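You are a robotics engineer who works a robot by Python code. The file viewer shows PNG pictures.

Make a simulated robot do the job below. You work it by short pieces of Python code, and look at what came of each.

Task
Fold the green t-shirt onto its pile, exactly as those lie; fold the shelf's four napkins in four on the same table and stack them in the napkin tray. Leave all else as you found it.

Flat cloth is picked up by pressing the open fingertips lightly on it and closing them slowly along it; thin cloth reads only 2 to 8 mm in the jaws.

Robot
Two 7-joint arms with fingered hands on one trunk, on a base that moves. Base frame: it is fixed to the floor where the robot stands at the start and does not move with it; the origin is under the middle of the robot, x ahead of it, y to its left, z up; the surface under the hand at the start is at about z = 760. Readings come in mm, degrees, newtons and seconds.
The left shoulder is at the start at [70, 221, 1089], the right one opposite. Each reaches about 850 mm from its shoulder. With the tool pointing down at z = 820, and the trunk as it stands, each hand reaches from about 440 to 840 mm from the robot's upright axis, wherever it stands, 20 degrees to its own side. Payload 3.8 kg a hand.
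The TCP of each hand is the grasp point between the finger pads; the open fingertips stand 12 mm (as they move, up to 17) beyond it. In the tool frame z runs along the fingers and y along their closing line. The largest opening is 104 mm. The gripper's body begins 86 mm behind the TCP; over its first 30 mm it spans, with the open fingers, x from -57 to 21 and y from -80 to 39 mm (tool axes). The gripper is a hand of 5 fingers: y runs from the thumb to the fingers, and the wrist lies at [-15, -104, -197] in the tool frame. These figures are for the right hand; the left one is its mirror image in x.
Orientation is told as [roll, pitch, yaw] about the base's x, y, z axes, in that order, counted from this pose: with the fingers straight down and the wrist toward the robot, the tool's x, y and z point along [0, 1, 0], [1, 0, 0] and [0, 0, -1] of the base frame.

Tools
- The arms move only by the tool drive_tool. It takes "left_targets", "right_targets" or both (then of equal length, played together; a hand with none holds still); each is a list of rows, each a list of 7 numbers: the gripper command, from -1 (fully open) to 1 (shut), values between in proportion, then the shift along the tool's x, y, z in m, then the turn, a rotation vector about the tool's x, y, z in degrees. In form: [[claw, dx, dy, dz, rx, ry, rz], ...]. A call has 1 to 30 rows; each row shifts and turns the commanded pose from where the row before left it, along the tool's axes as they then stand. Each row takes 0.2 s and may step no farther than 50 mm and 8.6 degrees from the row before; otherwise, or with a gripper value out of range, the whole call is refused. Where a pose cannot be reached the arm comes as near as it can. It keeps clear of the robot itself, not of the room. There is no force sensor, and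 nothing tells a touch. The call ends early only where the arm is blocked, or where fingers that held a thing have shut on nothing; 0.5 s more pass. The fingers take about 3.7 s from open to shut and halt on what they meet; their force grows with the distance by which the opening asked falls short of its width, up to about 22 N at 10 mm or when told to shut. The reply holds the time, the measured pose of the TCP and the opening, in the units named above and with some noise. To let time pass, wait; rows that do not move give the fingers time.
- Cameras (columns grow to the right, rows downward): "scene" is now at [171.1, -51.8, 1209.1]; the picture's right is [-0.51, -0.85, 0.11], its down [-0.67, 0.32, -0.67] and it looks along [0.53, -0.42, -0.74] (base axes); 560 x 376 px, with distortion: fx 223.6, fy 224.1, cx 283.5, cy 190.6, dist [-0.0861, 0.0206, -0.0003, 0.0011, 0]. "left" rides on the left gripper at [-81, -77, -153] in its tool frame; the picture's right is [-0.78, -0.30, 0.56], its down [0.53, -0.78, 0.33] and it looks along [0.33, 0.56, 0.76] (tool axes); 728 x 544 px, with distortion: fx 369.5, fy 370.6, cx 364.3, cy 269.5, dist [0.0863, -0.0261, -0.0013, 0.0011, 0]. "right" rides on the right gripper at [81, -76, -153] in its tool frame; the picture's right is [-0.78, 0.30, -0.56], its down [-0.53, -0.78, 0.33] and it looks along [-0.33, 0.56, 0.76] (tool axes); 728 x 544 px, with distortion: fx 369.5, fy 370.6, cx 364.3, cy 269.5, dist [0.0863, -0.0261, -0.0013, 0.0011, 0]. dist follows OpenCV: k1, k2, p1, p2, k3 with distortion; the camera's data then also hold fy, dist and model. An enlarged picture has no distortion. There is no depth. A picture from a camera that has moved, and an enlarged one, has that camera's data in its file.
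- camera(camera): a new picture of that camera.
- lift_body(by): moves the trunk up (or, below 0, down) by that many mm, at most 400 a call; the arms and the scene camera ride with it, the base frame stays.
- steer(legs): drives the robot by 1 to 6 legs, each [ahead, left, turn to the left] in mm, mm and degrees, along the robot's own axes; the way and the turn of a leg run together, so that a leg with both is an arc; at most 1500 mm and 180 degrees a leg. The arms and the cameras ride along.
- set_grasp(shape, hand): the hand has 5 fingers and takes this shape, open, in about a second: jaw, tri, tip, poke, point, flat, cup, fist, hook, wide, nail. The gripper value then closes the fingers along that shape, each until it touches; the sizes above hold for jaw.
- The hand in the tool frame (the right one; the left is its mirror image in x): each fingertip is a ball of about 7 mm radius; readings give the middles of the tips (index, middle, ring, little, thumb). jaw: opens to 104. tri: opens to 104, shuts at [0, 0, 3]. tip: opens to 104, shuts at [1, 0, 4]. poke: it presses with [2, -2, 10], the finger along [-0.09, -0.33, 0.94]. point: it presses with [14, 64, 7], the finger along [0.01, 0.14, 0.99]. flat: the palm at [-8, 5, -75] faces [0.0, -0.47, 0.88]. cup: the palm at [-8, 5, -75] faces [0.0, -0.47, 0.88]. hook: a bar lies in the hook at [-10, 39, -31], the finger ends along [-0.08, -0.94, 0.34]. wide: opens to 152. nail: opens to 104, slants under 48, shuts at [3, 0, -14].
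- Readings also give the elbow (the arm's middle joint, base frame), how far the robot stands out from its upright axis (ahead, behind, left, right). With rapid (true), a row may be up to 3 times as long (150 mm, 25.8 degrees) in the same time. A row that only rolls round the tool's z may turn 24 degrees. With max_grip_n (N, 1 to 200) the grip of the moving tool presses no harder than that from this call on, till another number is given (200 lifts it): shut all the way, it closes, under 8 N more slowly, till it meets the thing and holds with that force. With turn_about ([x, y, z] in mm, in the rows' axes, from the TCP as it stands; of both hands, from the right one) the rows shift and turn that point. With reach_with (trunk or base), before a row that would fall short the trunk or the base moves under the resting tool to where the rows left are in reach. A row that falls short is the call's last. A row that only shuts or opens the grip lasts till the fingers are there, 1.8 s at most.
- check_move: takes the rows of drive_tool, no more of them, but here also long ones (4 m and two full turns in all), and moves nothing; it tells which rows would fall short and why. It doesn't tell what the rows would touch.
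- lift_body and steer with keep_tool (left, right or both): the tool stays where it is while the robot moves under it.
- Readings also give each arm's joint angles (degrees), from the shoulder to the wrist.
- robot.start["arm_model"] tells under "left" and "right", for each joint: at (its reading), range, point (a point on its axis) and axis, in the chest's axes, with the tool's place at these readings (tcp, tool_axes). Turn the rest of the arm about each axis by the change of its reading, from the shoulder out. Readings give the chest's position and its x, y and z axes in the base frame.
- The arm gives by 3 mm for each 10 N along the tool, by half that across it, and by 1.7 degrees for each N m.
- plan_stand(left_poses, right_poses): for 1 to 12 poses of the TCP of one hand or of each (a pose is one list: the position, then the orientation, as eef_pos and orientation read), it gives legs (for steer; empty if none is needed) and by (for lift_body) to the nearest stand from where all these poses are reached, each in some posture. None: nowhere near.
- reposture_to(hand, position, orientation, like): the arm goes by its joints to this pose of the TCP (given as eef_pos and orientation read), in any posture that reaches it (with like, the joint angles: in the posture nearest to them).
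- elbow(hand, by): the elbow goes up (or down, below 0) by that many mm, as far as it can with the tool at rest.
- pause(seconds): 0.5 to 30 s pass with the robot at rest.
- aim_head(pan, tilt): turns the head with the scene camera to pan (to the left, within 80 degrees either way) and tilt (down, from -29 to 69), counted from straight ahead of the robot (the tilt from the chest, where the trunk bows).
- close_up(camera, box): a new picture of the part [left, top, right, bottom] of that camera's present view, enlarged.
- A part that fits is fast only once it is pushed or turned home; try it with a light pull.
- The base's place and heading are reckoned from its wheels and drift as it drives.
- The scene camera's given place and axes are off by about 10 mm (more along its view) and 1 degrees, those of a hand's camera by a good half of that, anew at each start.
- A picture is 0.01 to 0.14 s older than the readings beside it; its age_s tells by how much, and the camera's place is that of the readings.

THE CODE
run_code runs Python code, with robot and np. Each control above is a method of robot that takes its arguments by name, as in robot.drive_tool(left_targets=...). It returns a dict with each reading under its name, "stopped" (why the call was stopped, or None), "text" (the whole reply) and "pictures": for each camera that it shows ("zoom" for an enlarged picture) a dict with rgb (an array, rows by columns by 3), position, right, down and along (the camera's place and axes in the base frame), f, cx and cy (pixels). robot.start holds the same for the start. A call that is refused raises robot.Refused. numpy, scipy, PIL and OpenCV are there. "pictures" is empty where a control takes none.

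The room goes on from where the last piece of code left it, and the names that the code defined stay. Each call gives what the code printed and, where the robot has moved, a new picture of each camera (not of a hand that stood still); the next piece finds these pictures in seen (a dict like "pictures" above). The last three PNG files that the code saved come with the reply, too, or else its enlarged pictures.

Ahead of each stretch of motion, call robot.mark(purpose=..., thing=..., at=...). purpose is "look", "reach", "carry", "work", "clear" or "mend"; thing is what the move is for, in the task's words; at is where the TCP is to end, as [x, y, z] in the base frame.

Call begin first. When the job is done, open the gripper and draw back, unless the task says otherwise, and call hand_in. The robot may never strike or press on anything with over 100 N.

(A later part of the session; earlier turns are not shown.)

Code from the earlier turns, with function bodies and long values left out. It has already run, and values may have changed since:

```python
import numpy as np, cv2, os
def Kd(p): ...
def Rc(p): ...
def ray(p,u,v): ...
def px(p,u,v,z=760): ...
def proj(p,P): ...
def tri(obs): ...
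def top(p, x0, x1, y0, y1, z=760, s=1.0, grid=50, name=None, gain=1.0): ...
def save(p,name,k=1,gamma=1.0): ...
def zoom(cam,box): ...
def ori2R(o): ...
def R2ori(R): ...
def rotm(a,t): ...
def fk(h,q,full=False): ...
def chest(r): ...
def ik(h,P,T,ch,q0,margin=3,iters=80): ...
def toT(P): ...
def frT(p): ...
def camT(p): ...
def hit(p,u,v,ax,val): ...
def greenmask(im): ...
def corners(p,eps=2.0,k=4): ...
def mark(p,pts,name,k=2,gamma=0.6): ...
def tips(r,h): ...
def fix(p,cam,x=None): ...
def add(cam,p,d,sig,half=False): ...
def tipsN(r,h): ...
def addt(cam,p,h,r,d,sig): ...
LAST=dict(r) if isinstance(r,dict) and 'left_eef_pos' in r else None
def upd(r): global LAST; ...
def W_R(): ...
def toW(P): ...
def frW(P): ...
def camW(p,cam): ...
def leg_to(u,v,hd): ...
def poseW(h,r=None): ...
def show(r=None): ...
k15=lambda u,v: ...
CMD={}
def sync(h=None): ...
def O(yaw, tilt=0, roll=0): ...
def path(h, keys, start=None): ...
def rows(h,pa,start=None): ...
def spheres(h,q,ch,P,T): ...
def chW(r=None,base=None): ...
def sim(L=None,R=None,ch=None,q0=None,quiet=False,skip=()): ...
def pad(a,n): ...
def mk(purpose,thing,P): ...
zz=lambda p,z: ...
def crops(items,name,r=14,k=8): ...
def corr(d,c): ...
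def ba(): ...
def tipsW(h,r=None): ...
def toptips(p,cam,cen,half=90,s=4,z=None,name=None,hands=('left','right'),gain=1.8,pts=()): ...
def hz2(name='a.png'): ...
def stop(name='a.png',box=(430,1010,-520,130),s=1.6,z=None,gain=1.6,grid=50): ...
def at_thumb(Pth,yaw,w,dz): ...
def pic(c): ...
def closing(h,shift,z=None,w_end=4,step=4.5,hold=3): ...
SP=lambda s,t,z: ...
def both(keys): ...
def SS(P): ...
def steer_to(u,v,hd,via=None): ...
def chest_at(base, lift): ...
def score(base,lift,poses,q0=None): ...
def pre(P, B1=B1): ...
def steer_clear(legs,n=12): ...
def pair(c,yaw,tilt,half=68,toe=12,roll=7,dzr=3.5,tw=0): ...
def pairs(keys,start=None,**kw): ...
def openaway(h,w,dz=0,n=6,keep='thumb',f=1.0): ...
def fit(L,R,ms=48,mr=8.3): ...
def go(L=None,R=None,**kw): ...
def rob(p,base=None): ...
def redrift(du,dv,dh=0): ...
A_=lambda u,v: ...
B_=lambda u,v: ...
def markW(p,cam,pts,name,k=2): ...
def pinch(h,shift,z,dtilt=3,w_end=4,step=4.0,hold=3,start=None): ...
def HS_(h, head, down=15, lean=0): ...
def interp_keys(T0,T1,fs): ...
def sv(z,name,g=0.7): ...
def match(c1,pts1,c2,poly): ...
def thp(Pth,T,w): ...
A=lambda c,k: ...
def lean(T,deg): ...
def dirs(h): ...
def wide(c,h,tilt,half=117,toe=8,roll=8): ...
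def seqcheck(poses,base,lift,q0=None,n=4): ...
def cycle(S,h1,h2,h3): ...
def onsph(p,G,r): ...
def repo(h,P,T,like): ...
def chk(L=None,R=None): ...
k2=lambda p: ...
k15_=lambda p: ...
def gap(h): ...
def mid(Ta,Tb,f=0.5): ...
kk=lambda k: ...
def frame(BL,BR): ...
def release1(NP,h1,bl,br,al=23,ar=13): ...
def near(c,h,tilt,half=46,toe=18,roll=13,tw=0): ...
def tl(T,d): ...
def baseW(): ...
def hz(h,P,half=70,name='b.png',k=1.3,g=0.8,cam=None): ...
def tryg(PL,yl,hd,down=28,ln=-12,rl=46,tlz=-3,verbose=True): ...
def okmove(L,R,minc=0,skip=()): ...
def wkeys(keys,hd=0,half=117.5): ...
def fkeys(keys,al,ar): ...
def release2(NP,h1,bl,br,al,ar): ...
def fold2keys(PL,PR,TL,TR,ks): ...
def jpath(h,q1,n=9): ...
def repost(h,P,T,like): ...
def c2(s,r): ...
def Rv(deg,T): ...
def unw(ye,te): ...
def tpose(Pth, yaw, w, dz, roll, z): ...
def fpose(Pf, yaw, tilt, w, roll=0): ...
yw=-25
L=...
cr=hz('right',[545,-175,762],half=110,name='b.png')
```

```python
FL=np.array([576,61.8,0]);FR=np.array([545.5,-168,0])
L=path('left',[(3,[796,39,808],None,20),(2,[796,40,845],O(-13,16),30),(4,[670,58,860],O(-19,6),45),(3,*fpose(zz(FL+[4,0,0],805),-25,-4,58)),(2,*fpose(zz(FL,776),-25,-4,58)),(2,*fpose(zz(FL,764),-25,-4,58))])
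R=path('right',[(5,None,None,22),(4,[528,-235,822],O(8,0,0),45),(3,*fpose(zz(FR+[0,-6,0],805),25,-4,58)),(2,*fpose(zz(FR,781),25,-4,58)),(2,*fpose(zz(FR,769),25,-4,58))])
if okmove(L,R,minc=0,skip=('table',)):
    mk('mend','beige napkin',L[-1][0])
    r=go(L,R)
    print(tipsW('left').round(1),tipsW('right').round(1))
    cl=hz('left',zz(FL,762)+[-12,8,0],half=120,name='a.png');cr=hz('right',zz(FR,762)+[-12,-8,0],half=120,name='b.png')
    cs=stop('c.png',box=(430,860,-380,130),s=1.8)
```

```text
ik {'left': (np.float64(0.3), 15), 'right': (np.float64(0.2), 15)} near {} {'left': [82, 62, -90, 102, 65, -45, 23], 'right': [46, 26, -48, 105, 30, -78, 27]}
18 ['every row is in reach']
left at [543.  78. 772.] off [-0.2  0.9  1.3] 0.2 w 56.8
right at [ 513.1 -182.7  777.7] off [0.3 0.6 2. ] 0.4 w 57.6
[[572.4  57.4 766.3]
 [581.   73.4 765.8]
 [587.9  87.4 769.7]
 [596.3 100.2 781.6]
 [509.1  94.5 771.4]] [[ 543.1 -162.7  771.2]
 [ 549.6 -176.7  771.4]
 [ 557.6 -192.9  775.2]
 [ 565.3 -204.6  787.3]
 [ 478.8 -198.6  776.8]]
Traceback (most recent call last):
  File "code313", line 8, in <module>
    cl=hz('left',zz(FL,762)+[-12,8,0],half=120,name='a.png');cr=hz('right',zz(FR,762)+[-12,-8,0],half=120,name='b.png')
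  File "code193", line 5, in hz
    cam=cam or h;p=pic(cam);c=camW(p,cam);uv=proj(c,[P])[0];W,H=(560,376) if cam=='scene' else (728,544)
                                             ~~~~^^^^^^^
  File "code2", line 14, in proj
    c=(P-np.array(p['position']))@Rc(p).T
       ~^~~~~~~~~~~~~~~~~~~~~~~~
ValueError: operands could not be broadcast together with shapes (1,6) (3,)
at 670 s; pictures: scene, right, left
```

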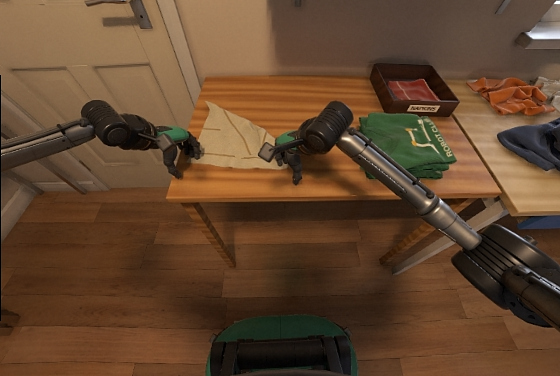

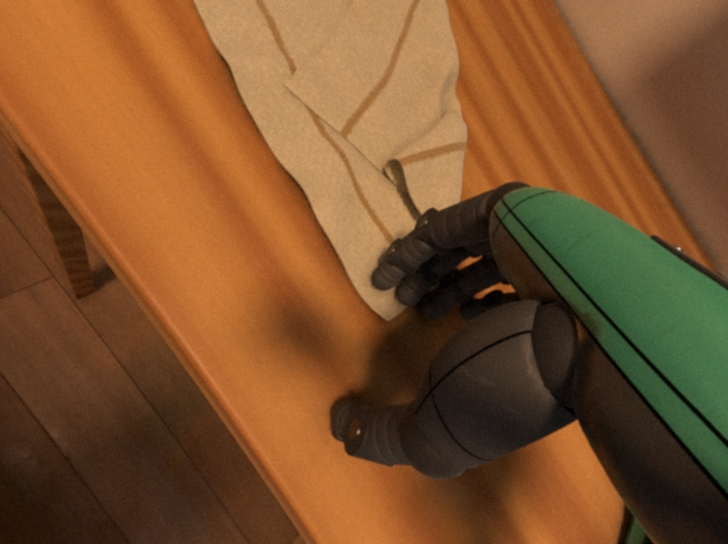

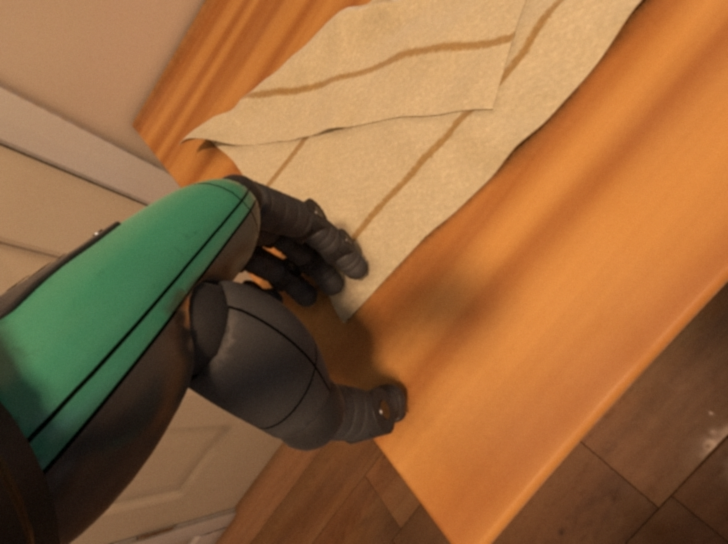

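```python
def slide(F0,F1,yaw,z0,z1,edge,n1=7,n2=10,w0=58,t0=-4):
    # fingers drag from F0 to F1; the thumb stays up until it has passed the table's edge
    F0=np.array(F0[:2],float);F1=np.array(F1[:2],float);um=edge-14+(w0+15)*np.cos(np.radians(yaw));fm=np.clip((F0[0]-um)/(F0[0]-F1[0]),0,1);Fm=F0+(F1-F0)*fm;out=[]
    for f in np.linspace(0,1,n1+1)[1:]: out.append(fpose([*(F0+(Fm-F0)*f),z0],yaw,t0,w0))
    for f in np.linspace(0,1,n2+1)[1:]: out.append(fpose([*(Fm+(F1-Fm)*f),z0+(z1-z0)*f],yaw,t0+(37-t0)*f**0.9,w0+(20-w0)*f**1.3))
    return out
L=[fpose(zz(FL,762.3),-25,-4,58)]+slide(FL,[455,14],-25,762.3,760.6,450,n2=11)
R=[fpose(zz(FR,767.7),25,-4,58)]+slide(FR,[449,-217],25,767.7,765.8,443,n2=11)
for a,b in zip(L,R): print((a[0]+a[1]@np.array([0,-(a[2]+15)/2,3.])).round(),(b[0]+b[1]@np.array([0,-(b[2]+15)/2,3.])).round(),round(np.linalg.norm(a[0]+a[1]@np.array([0,(a[2]+15)/2,4.2])-b[0]-b[1]@np.array([0,(b[2]+15)/2,4.2]))))
if okmove(L,R,minc=0,skip=('table',)):
    r=go(L,R)
    print(tipsW('left').round(1),tipsW('right').round(1))
    cl=hz('left',CMD['left'][0],half=120,name='a.png');cr=hz('right',CMD['right'][0],half=120,name='b.png')
    cz=hz('scene',[450,-100,760],half=75,name='c.png',k=2,g=0.8)
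```

```text
[510.  93. 769.] [ 480. -199.  774.] 232
[500.  88. 769.] [ 472. -202.  774.] 231
[489.  84. 769.] [ 465. -206.  774.] 230
[478.  80. 769.] [ 458. -210.  774.] 229
[468.  76. 769.] [ 451. -213.  774.] 228
[457.  72. 769.] [ 444. -217.  774.] 228
[447.  68. 769.] [ 436. -221.  774.] 227
[436.  63. 769.] [ 429. -224.  774.] 226
[433.  61. 762.] [ 426. -226.  768.] 227
[431.  58. 757.] [ 424. -227.  763.] 227
[430.  55. 753.] [ 423. -228.  758.] 228
[429.  52. 749.] [ 423. -228.  755.] 228
[429.  48. 746.] [ 422. -228.  751.] 229
[429.  45. 744.] [ 422. -229.  749.] 229
[429.  41. 742.] [ 422. -229.  747.] 229
[429.  37. 741.] [ 422. -229.  746.] 230
[429.  34. 740.] [ 423. -229.  745.] 230
[429.  30. 740.] [ 423. -229.  745.] 231
[429.  26. 740.] [ 423. -229.  746.] 231
ik {'left': (np.float64(0.2), 7), 'right': (np.float64(0.1), 7)} near {} {'left': [44, 76, -84, 126, -58, -36, 118], 'right': [-4, 42, -32, 127, -27, -26, 55]}
19 ['every row is in reach']
left at [439.9  22.4 756.6] off [-0.1  1.4  3.2] 0.5 w 24.8
right at [ 434.3 -224.1  761.2] off [ 0.3 -0.1  2.6] 0.4 w 22.4
[[452.7  10.  764.4]
 [460.9  25.2 765.2]
 [462.4  42.9 765. ]
 [464.1  58.4 776.9]
 [429.5  26.1 745.2]] [[ 447.4 -210.8  769.1]
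 [ 456.6 -225.3  771.3]
 [ 457.9 -243.9  770.2]
 [ 459.  -260.3  781.2]
 [ 423.9 -229.   748.3]]
at 675 s; pictures: scene, right, left, a.png, b.png, c.png
```

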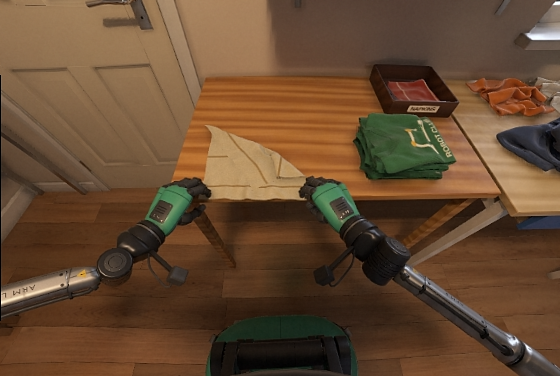

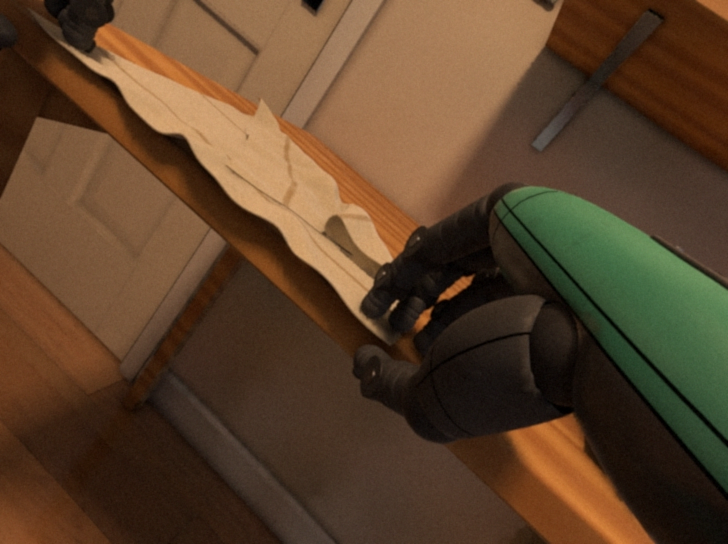

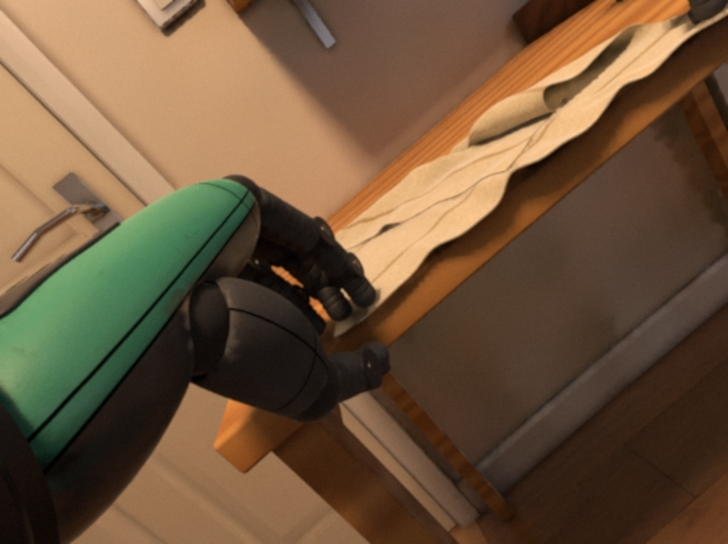

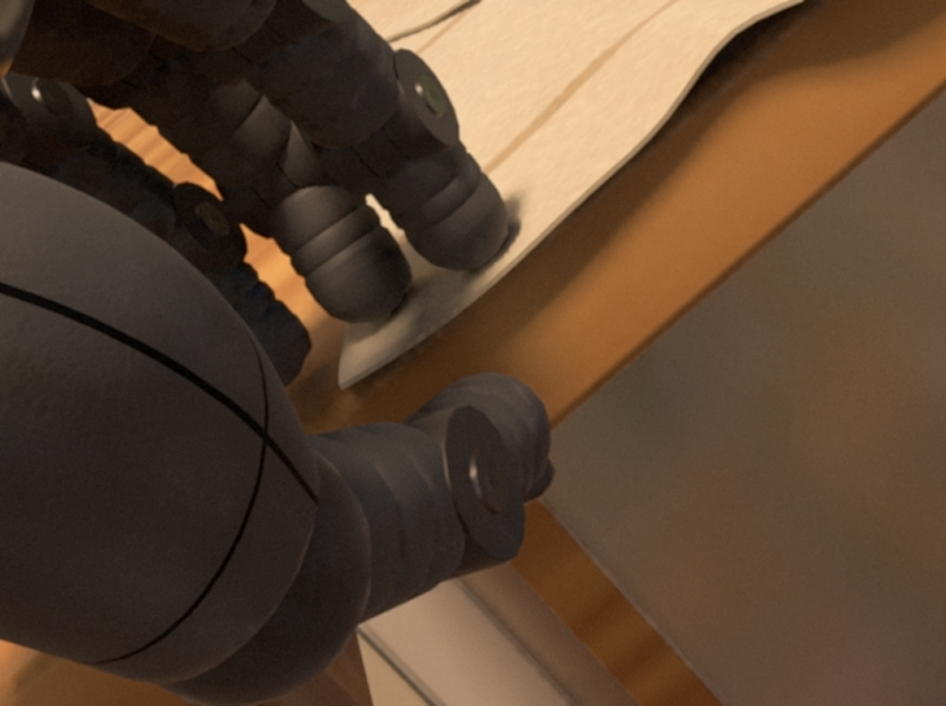

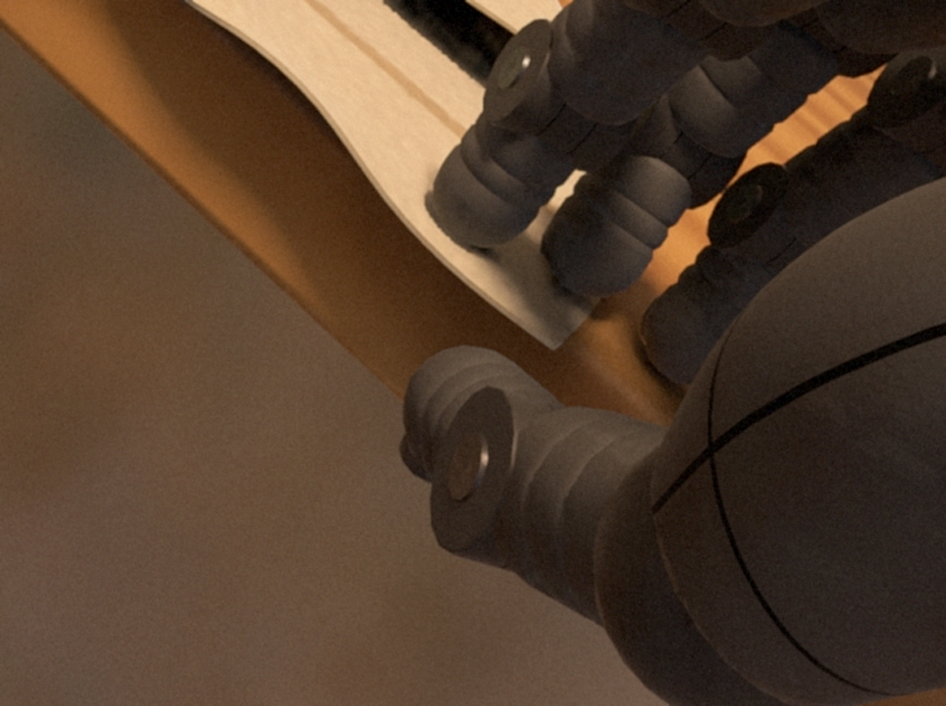

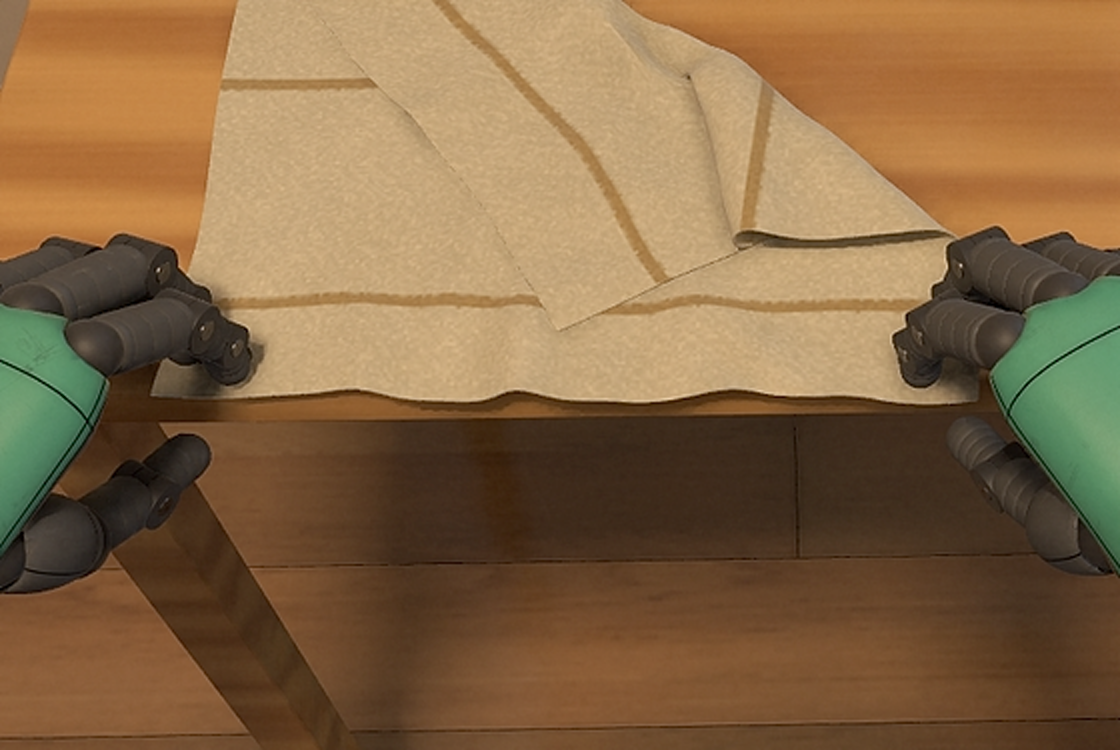

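```python
def nip(h,F,yaw,z,wr=((0.3,20),(0.6,17),(0.85,13),(1,9),(1,4),(1,0),(1,0),(1,0))):
    return [fpose([F[0]-9*f,F[1]+(2 if h=='left' else -2)*f,z+1.5*f],yaw,37+9*f,w) for f,w in wr]
L=nip('left',[455,14],-25,760.6);R=nip('right',[449,-217],25,765.8)
L+=path('left',[(2,L[-1][0]+[0,0,16],None,0),(3,L[-1][0]+[6,-4,56],O(-20,36,-2),0)],start=L[-1])
R+=path('right',[(2,R[-1][0]+[0,0,16],None,0),(3,R[-1][0]+[10,-6,54],O(20,36,2),0)],start=R[-1])
r=go(L,R,max_grip_n=18)
print(gap('left'),gap('right'))
cl=hz('left',CMD['left'][0],half=120,name='a.png');cr=hz('right',CMD['right'][0],half=120,name='b.png')
cz=hz('scene',[470,-100,790],half=80,name='c.png',k=2,g=0.8)
```

```text
left at [443.4  16.9 817.8] off [-1.1  1.5  2.2] 0.2 w 0.0
right at [ 442.6 -228.7  819.1] off [ 0.  -0.3  0.3] 0.3 w 0.0
[9.6 9.3] [ 9.2 11.3]
at 680 s; pictures: scene, right, left, a.png, b.png, c.png
```

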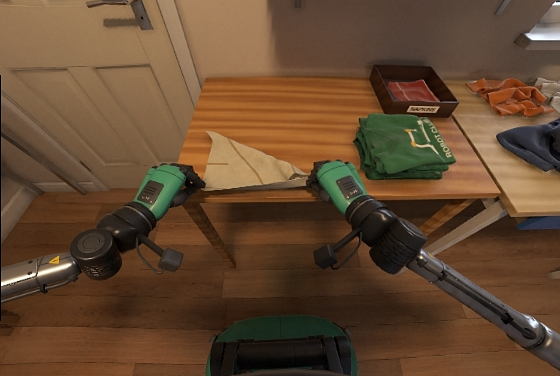

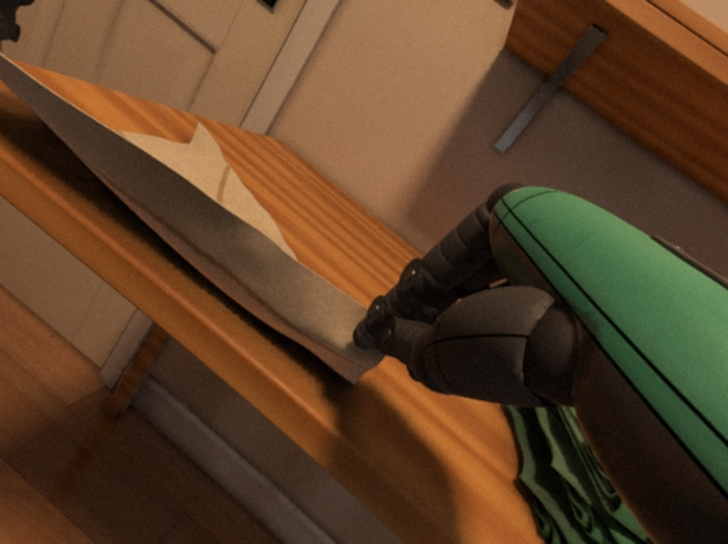

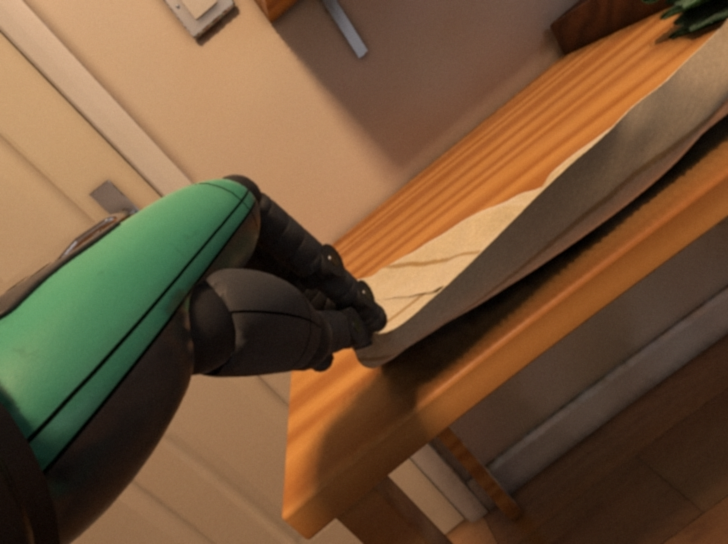

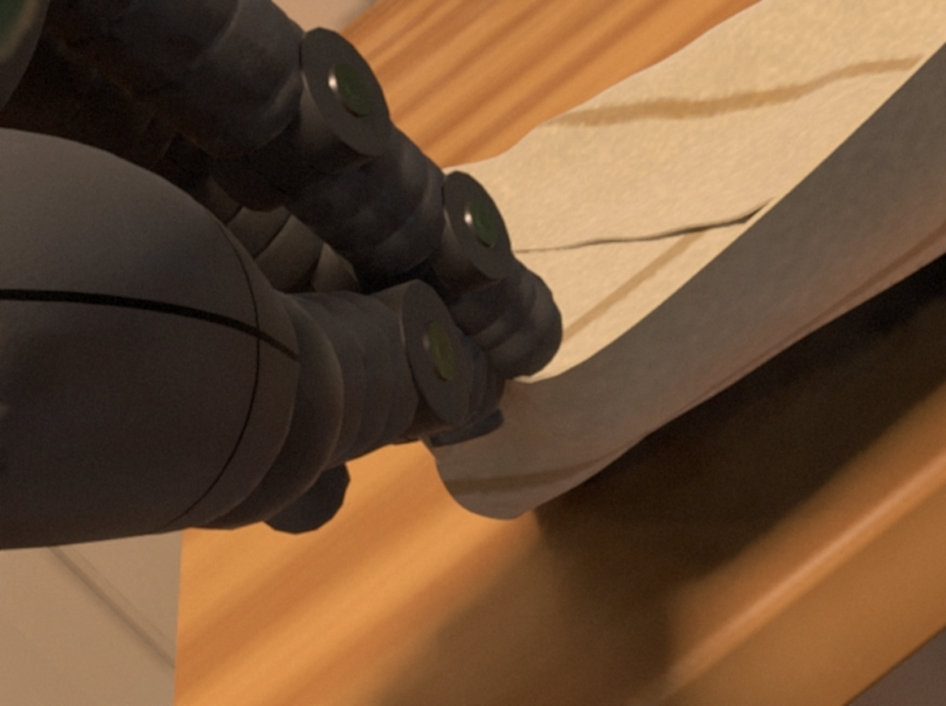

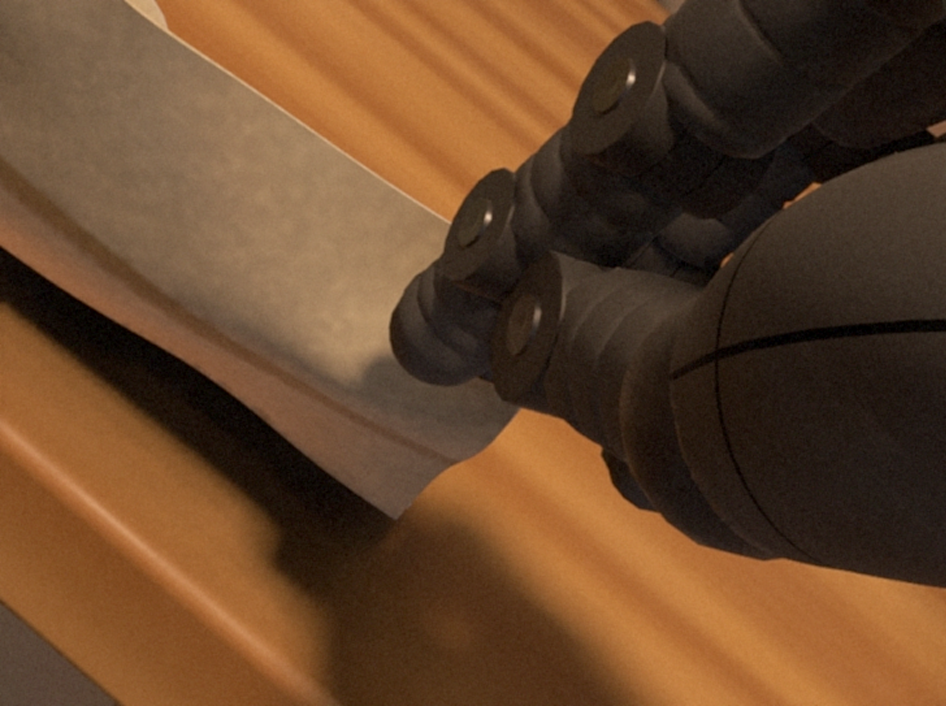

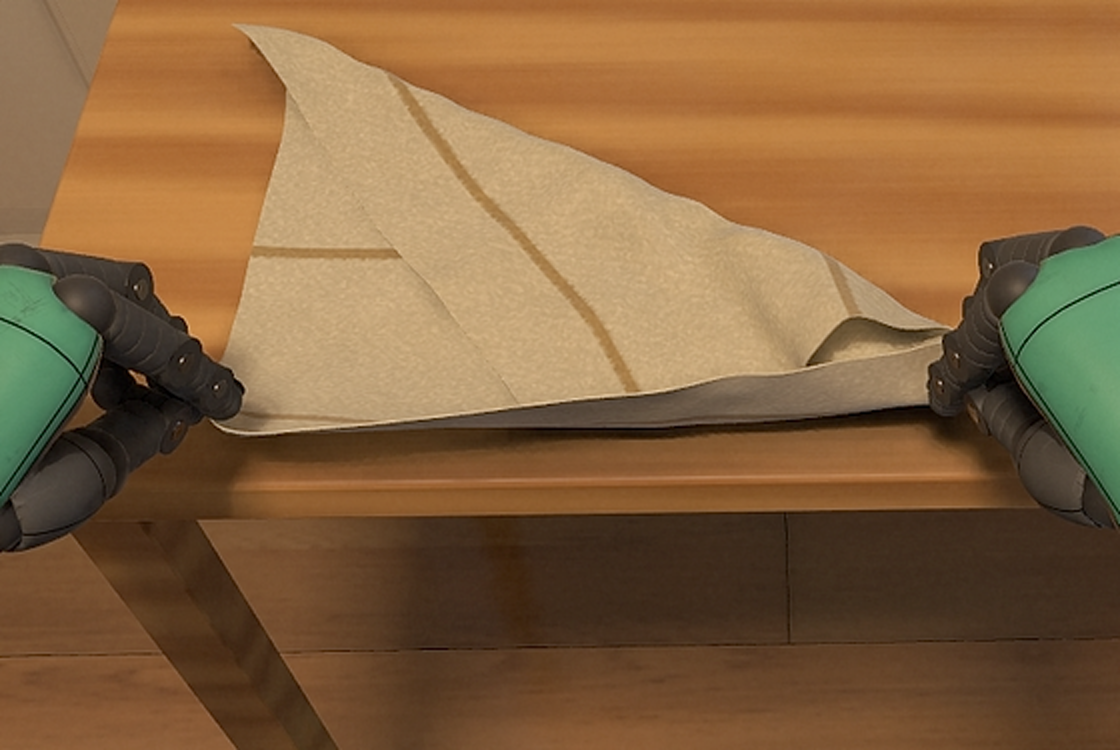

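```python
print(np.array(LAST['left_fingertips']),'\n',np.array(LAST['right_fingertips']))
c1=hz('right',CMD['left'][0],half=50,name='a.png',g=0.6);c2=hz('left',CMD['right'][0],half=60,name='b.png',g=0.6)
c3=hz('scene',CMD['right'][0],half=24,name=None);c4=hz('scene',CMD['left'][0],half=24,name=None)
save(np.hstack([c4['rgb'],c3['rgb']]),'c.png',1.3,0.6)
```

```text
[[ -6.1   2.4   3.8]
 [ 11.3   3.7   5.6]
 [ 27.1  -2.5  -1.6]
 [ 43.3   1.8 -11.8]
 [  3.2   0.7   2.1]] 
 [[  5.6   2.5   3.5]
 [-11.5   5.8   5.6]
 [-27.2  -0.1  -0.8]
 [-42.8   2.3 -11.8]
 [ -2.9  -1.1   3.3]]
at 680 s; pictures: a.png, b.png, c.png
```

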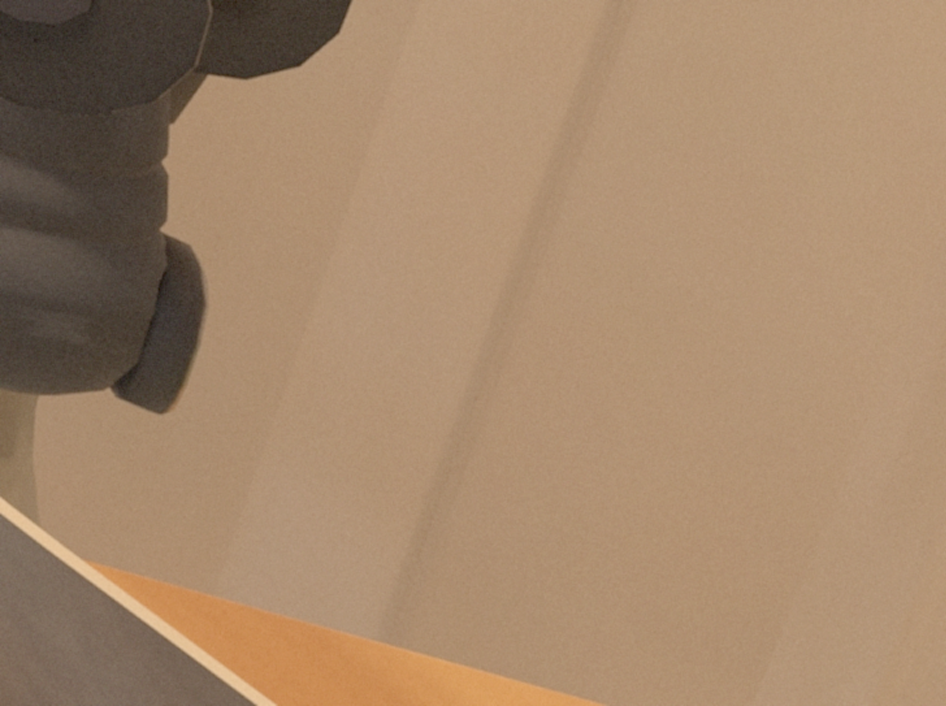

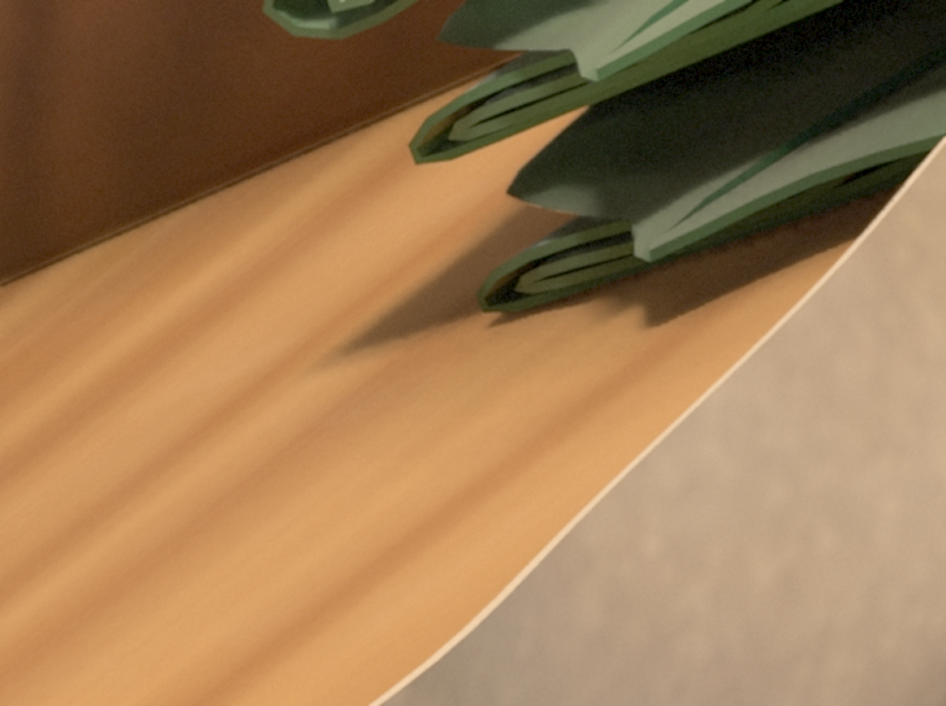

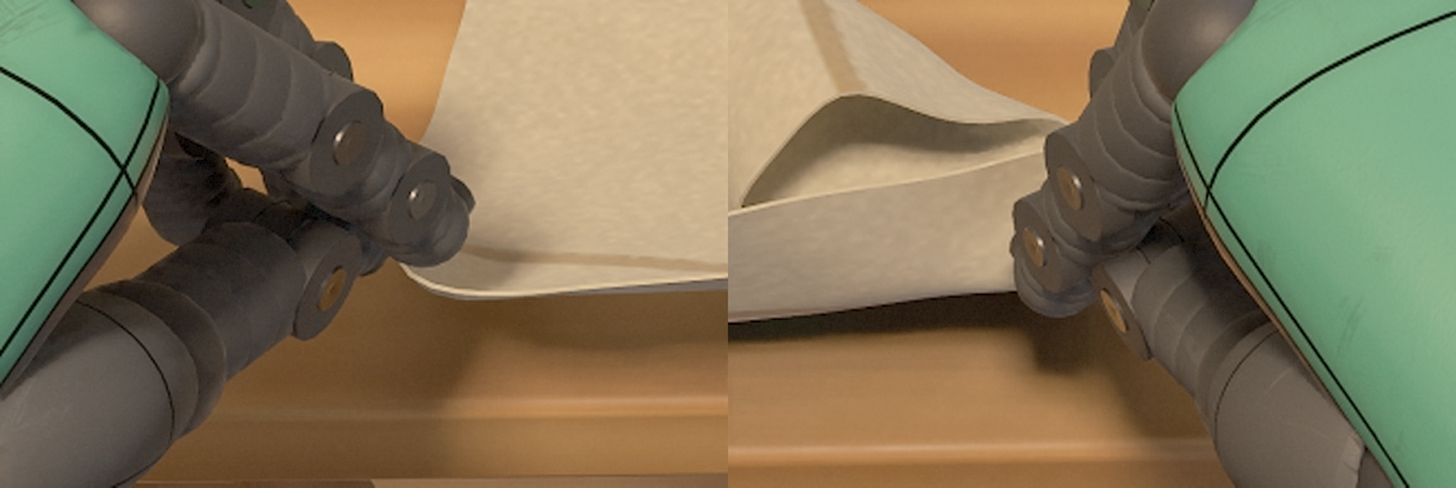

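```python
L,R=wkeys([(3,[462,-114,880],27),(4,[488,-132,975],13),(4,[468,-150,1052],4)],hd=-1,half=121.5)
if okmove(L,R,minc=0,skip=('table',)):
    mk('work','beige napkin',L[-1][0])
    r=go(L,R)
    print(gap('left'),gap('right'))
    cz=hz('scene',[468,-150,930],half=150,name='c.png',k=2,g=0.8)
```

```text
ik {'left': (np.float64(5.3), 2), 'right': (np.float64(2.0), 2)} near {} {'left': [93, 57, -57, 127, 71, -86, 59], 'right': [64, 32, -23, 127, 50, -112, 46]}
11 ['every row is in reach']
left at [ 469.8  -27.1 1053.1] off [-0.3  1.5  1.1] 0.4 w 0.0
right at [ 465.1 -271.4 1054.2] off [-0.8  0.  -0.3] 0.3 w 0.0
[11.  10.8] [10.1 12. ]
at 683 s; pictures: scene, right, left, c.png
```

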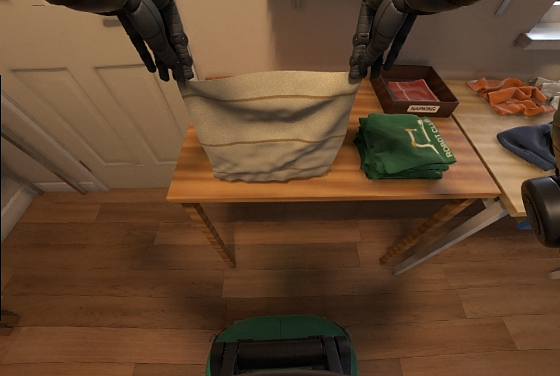

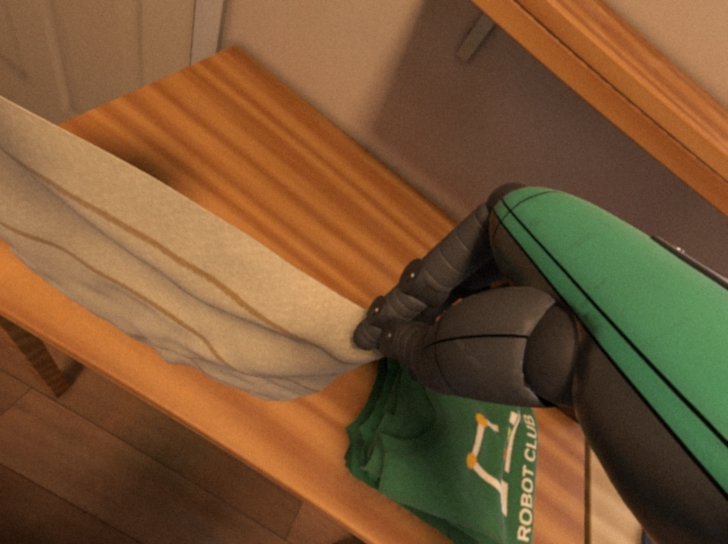

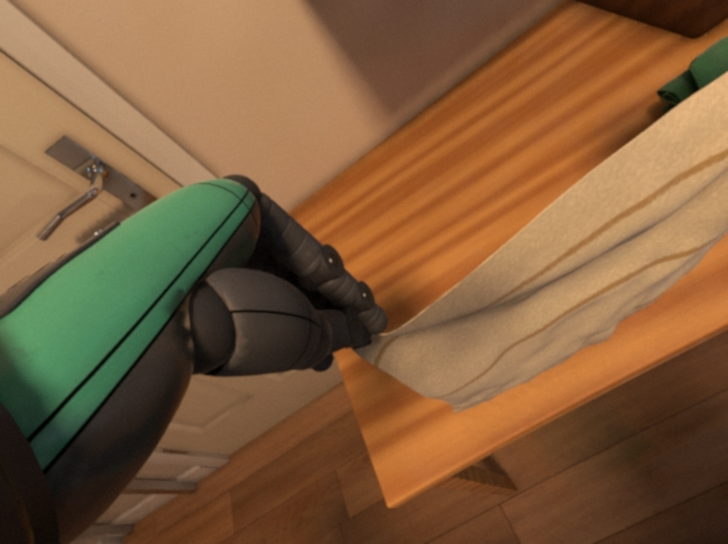

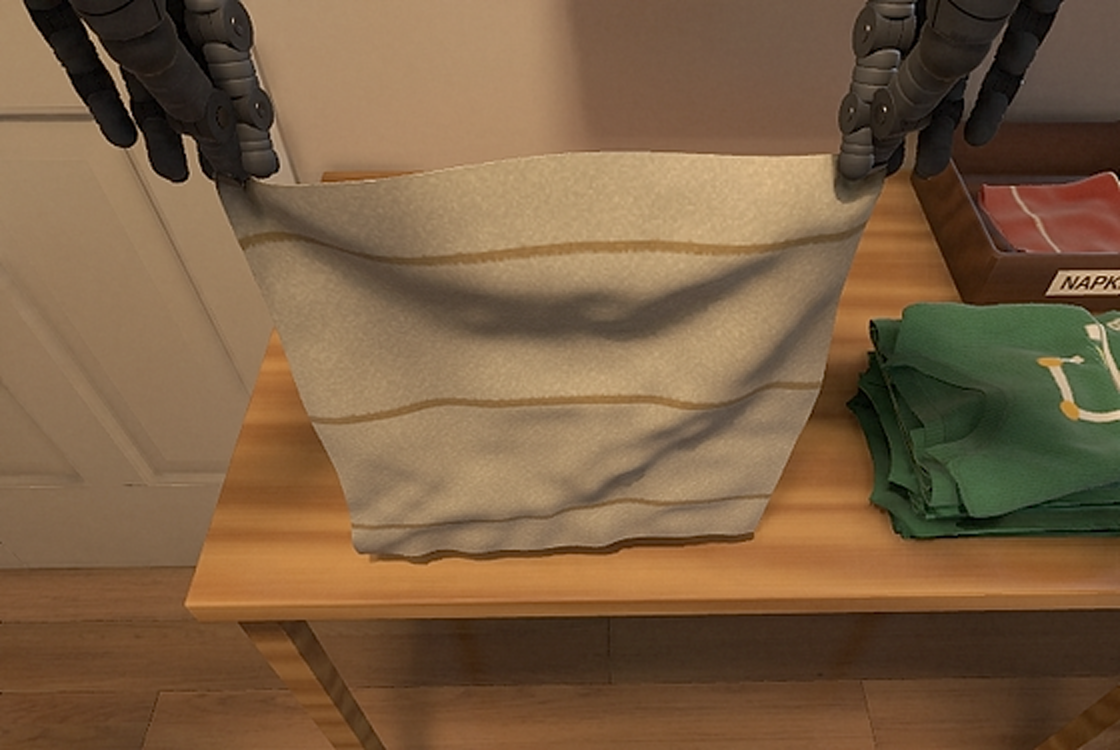

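```python
L,R=wkeys([(3,[415,-156,1046],3),(3,[410,-158,985],3),(2,[440,-158,940],6),(3,[530,-158,890],12),(3,[620,-158,872],16),(3,[695,-158,868],18)],hd=0,half=123.5)
if okmove(L,R,minc=0,skip=('table',)):
    mk('work','beige napkin',L[-1][0])
    r=go(L,R)
    print(gap('left'),gap('right'))
    cs=stop('c.png',box=(430,760,-360,40),s=2.3)
```

```text
ik {'left': (np.float64(3.4), 6), 'right': (np.float64(4.2), 6)} near {} {'left': [80, 39, -76, 85, 39, -43, 53], 'right': [56, 28, -37, 85, 32, -54, 27]}
17 ['every row is in reach']
left at [694.8 -32.8 869.6] off [-0.2  1.7  1.6] 0.1 w 0.0
right at [ 695.8 -282.6  870.7] off [ 0.8 -1.1  0.2] 0.3 w 0.0
[11.  10.8] [10.5 11.6]
at 690 s; pictures: scene, right, left, c.png
```

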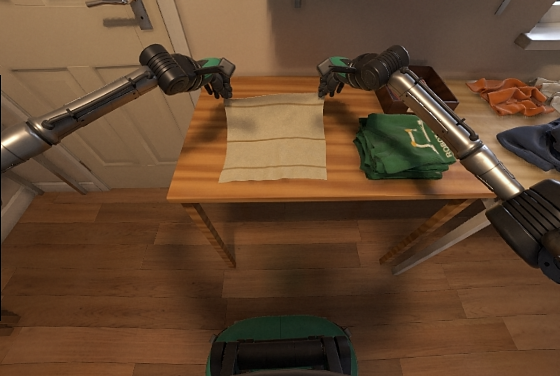

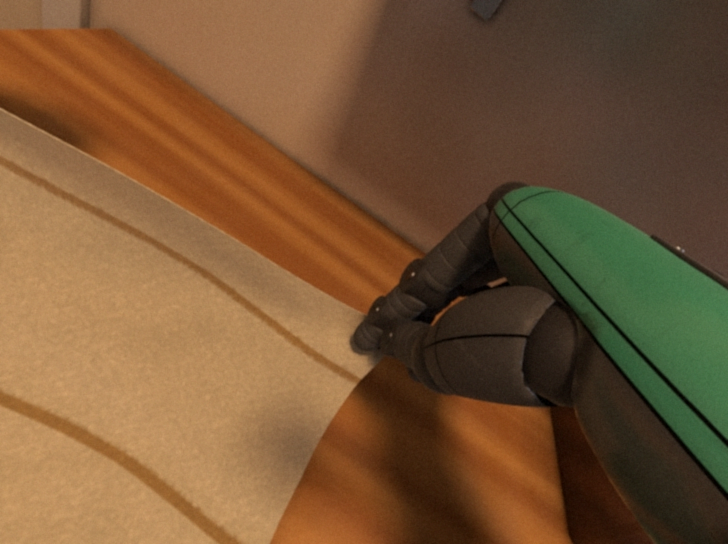

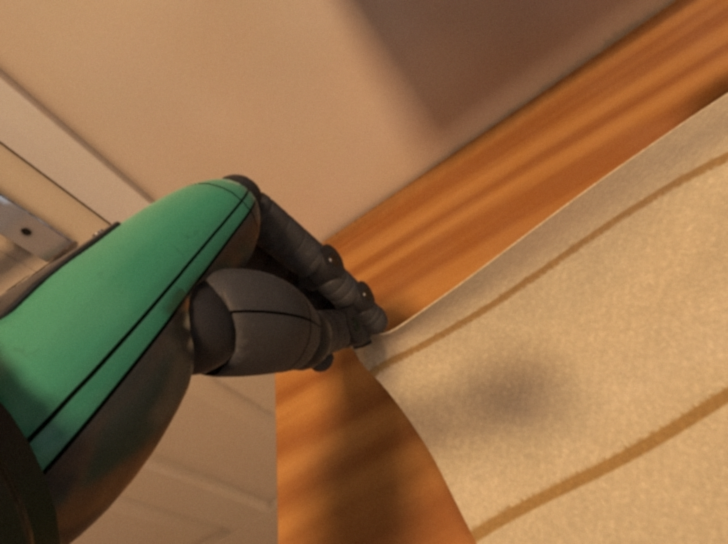

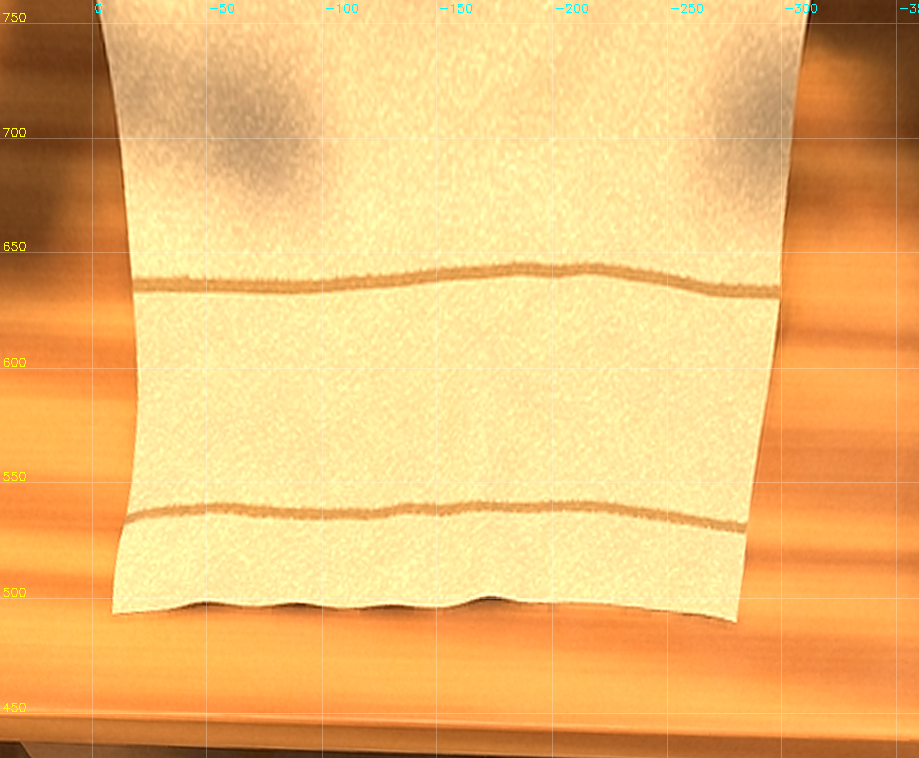

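```python
NP,e1,e2,h1,W=frame([494,-9],[491,-280]);bl=12.5;br=W-12.5;al=8;ar=8
L,R=fkeys([(2,135,872,20),(2,98,860,23),(2,66,831,27),(2,35,801,30),(2,13,785,31)],al,ar)
if okmove(L,R,minc=0,skip=('table',)):
    mk('work','beige napkin',NP(al,bl,779))
    r=go(L,R)
    print(gap('left'),gap('right'))
    cs=stop('c.png',box=(430,760,-360,40),s=2.3)
    cl=hz('left',CMD['left'][0],half=150,name='a.png');cr=hz('right',CMD['right'][0],half=150,name='b.png')
```

```text
ik {'left': (np.float64(0.0), 9), 'right': (np.float64(0.0), 9)} near {} {'left': [47, 61, -73, 122, -19, -45, 93], 'right': [18, 48, -40, 123, -12, -42, 67]}
10 ['every row is in reach']
left at [514.9 -20.6 786.5] off [0.1 1.1 1.5] 0.1 w 0.0
right at [ 512.9 -268.2  788.1] off [ 0.8 -0.5  0.6] 0.2 w 0.0
[11.  10.8] [10.5 10.8]
at 693 s; pictures: scene, right, left, c.png, a.png, b.png
```

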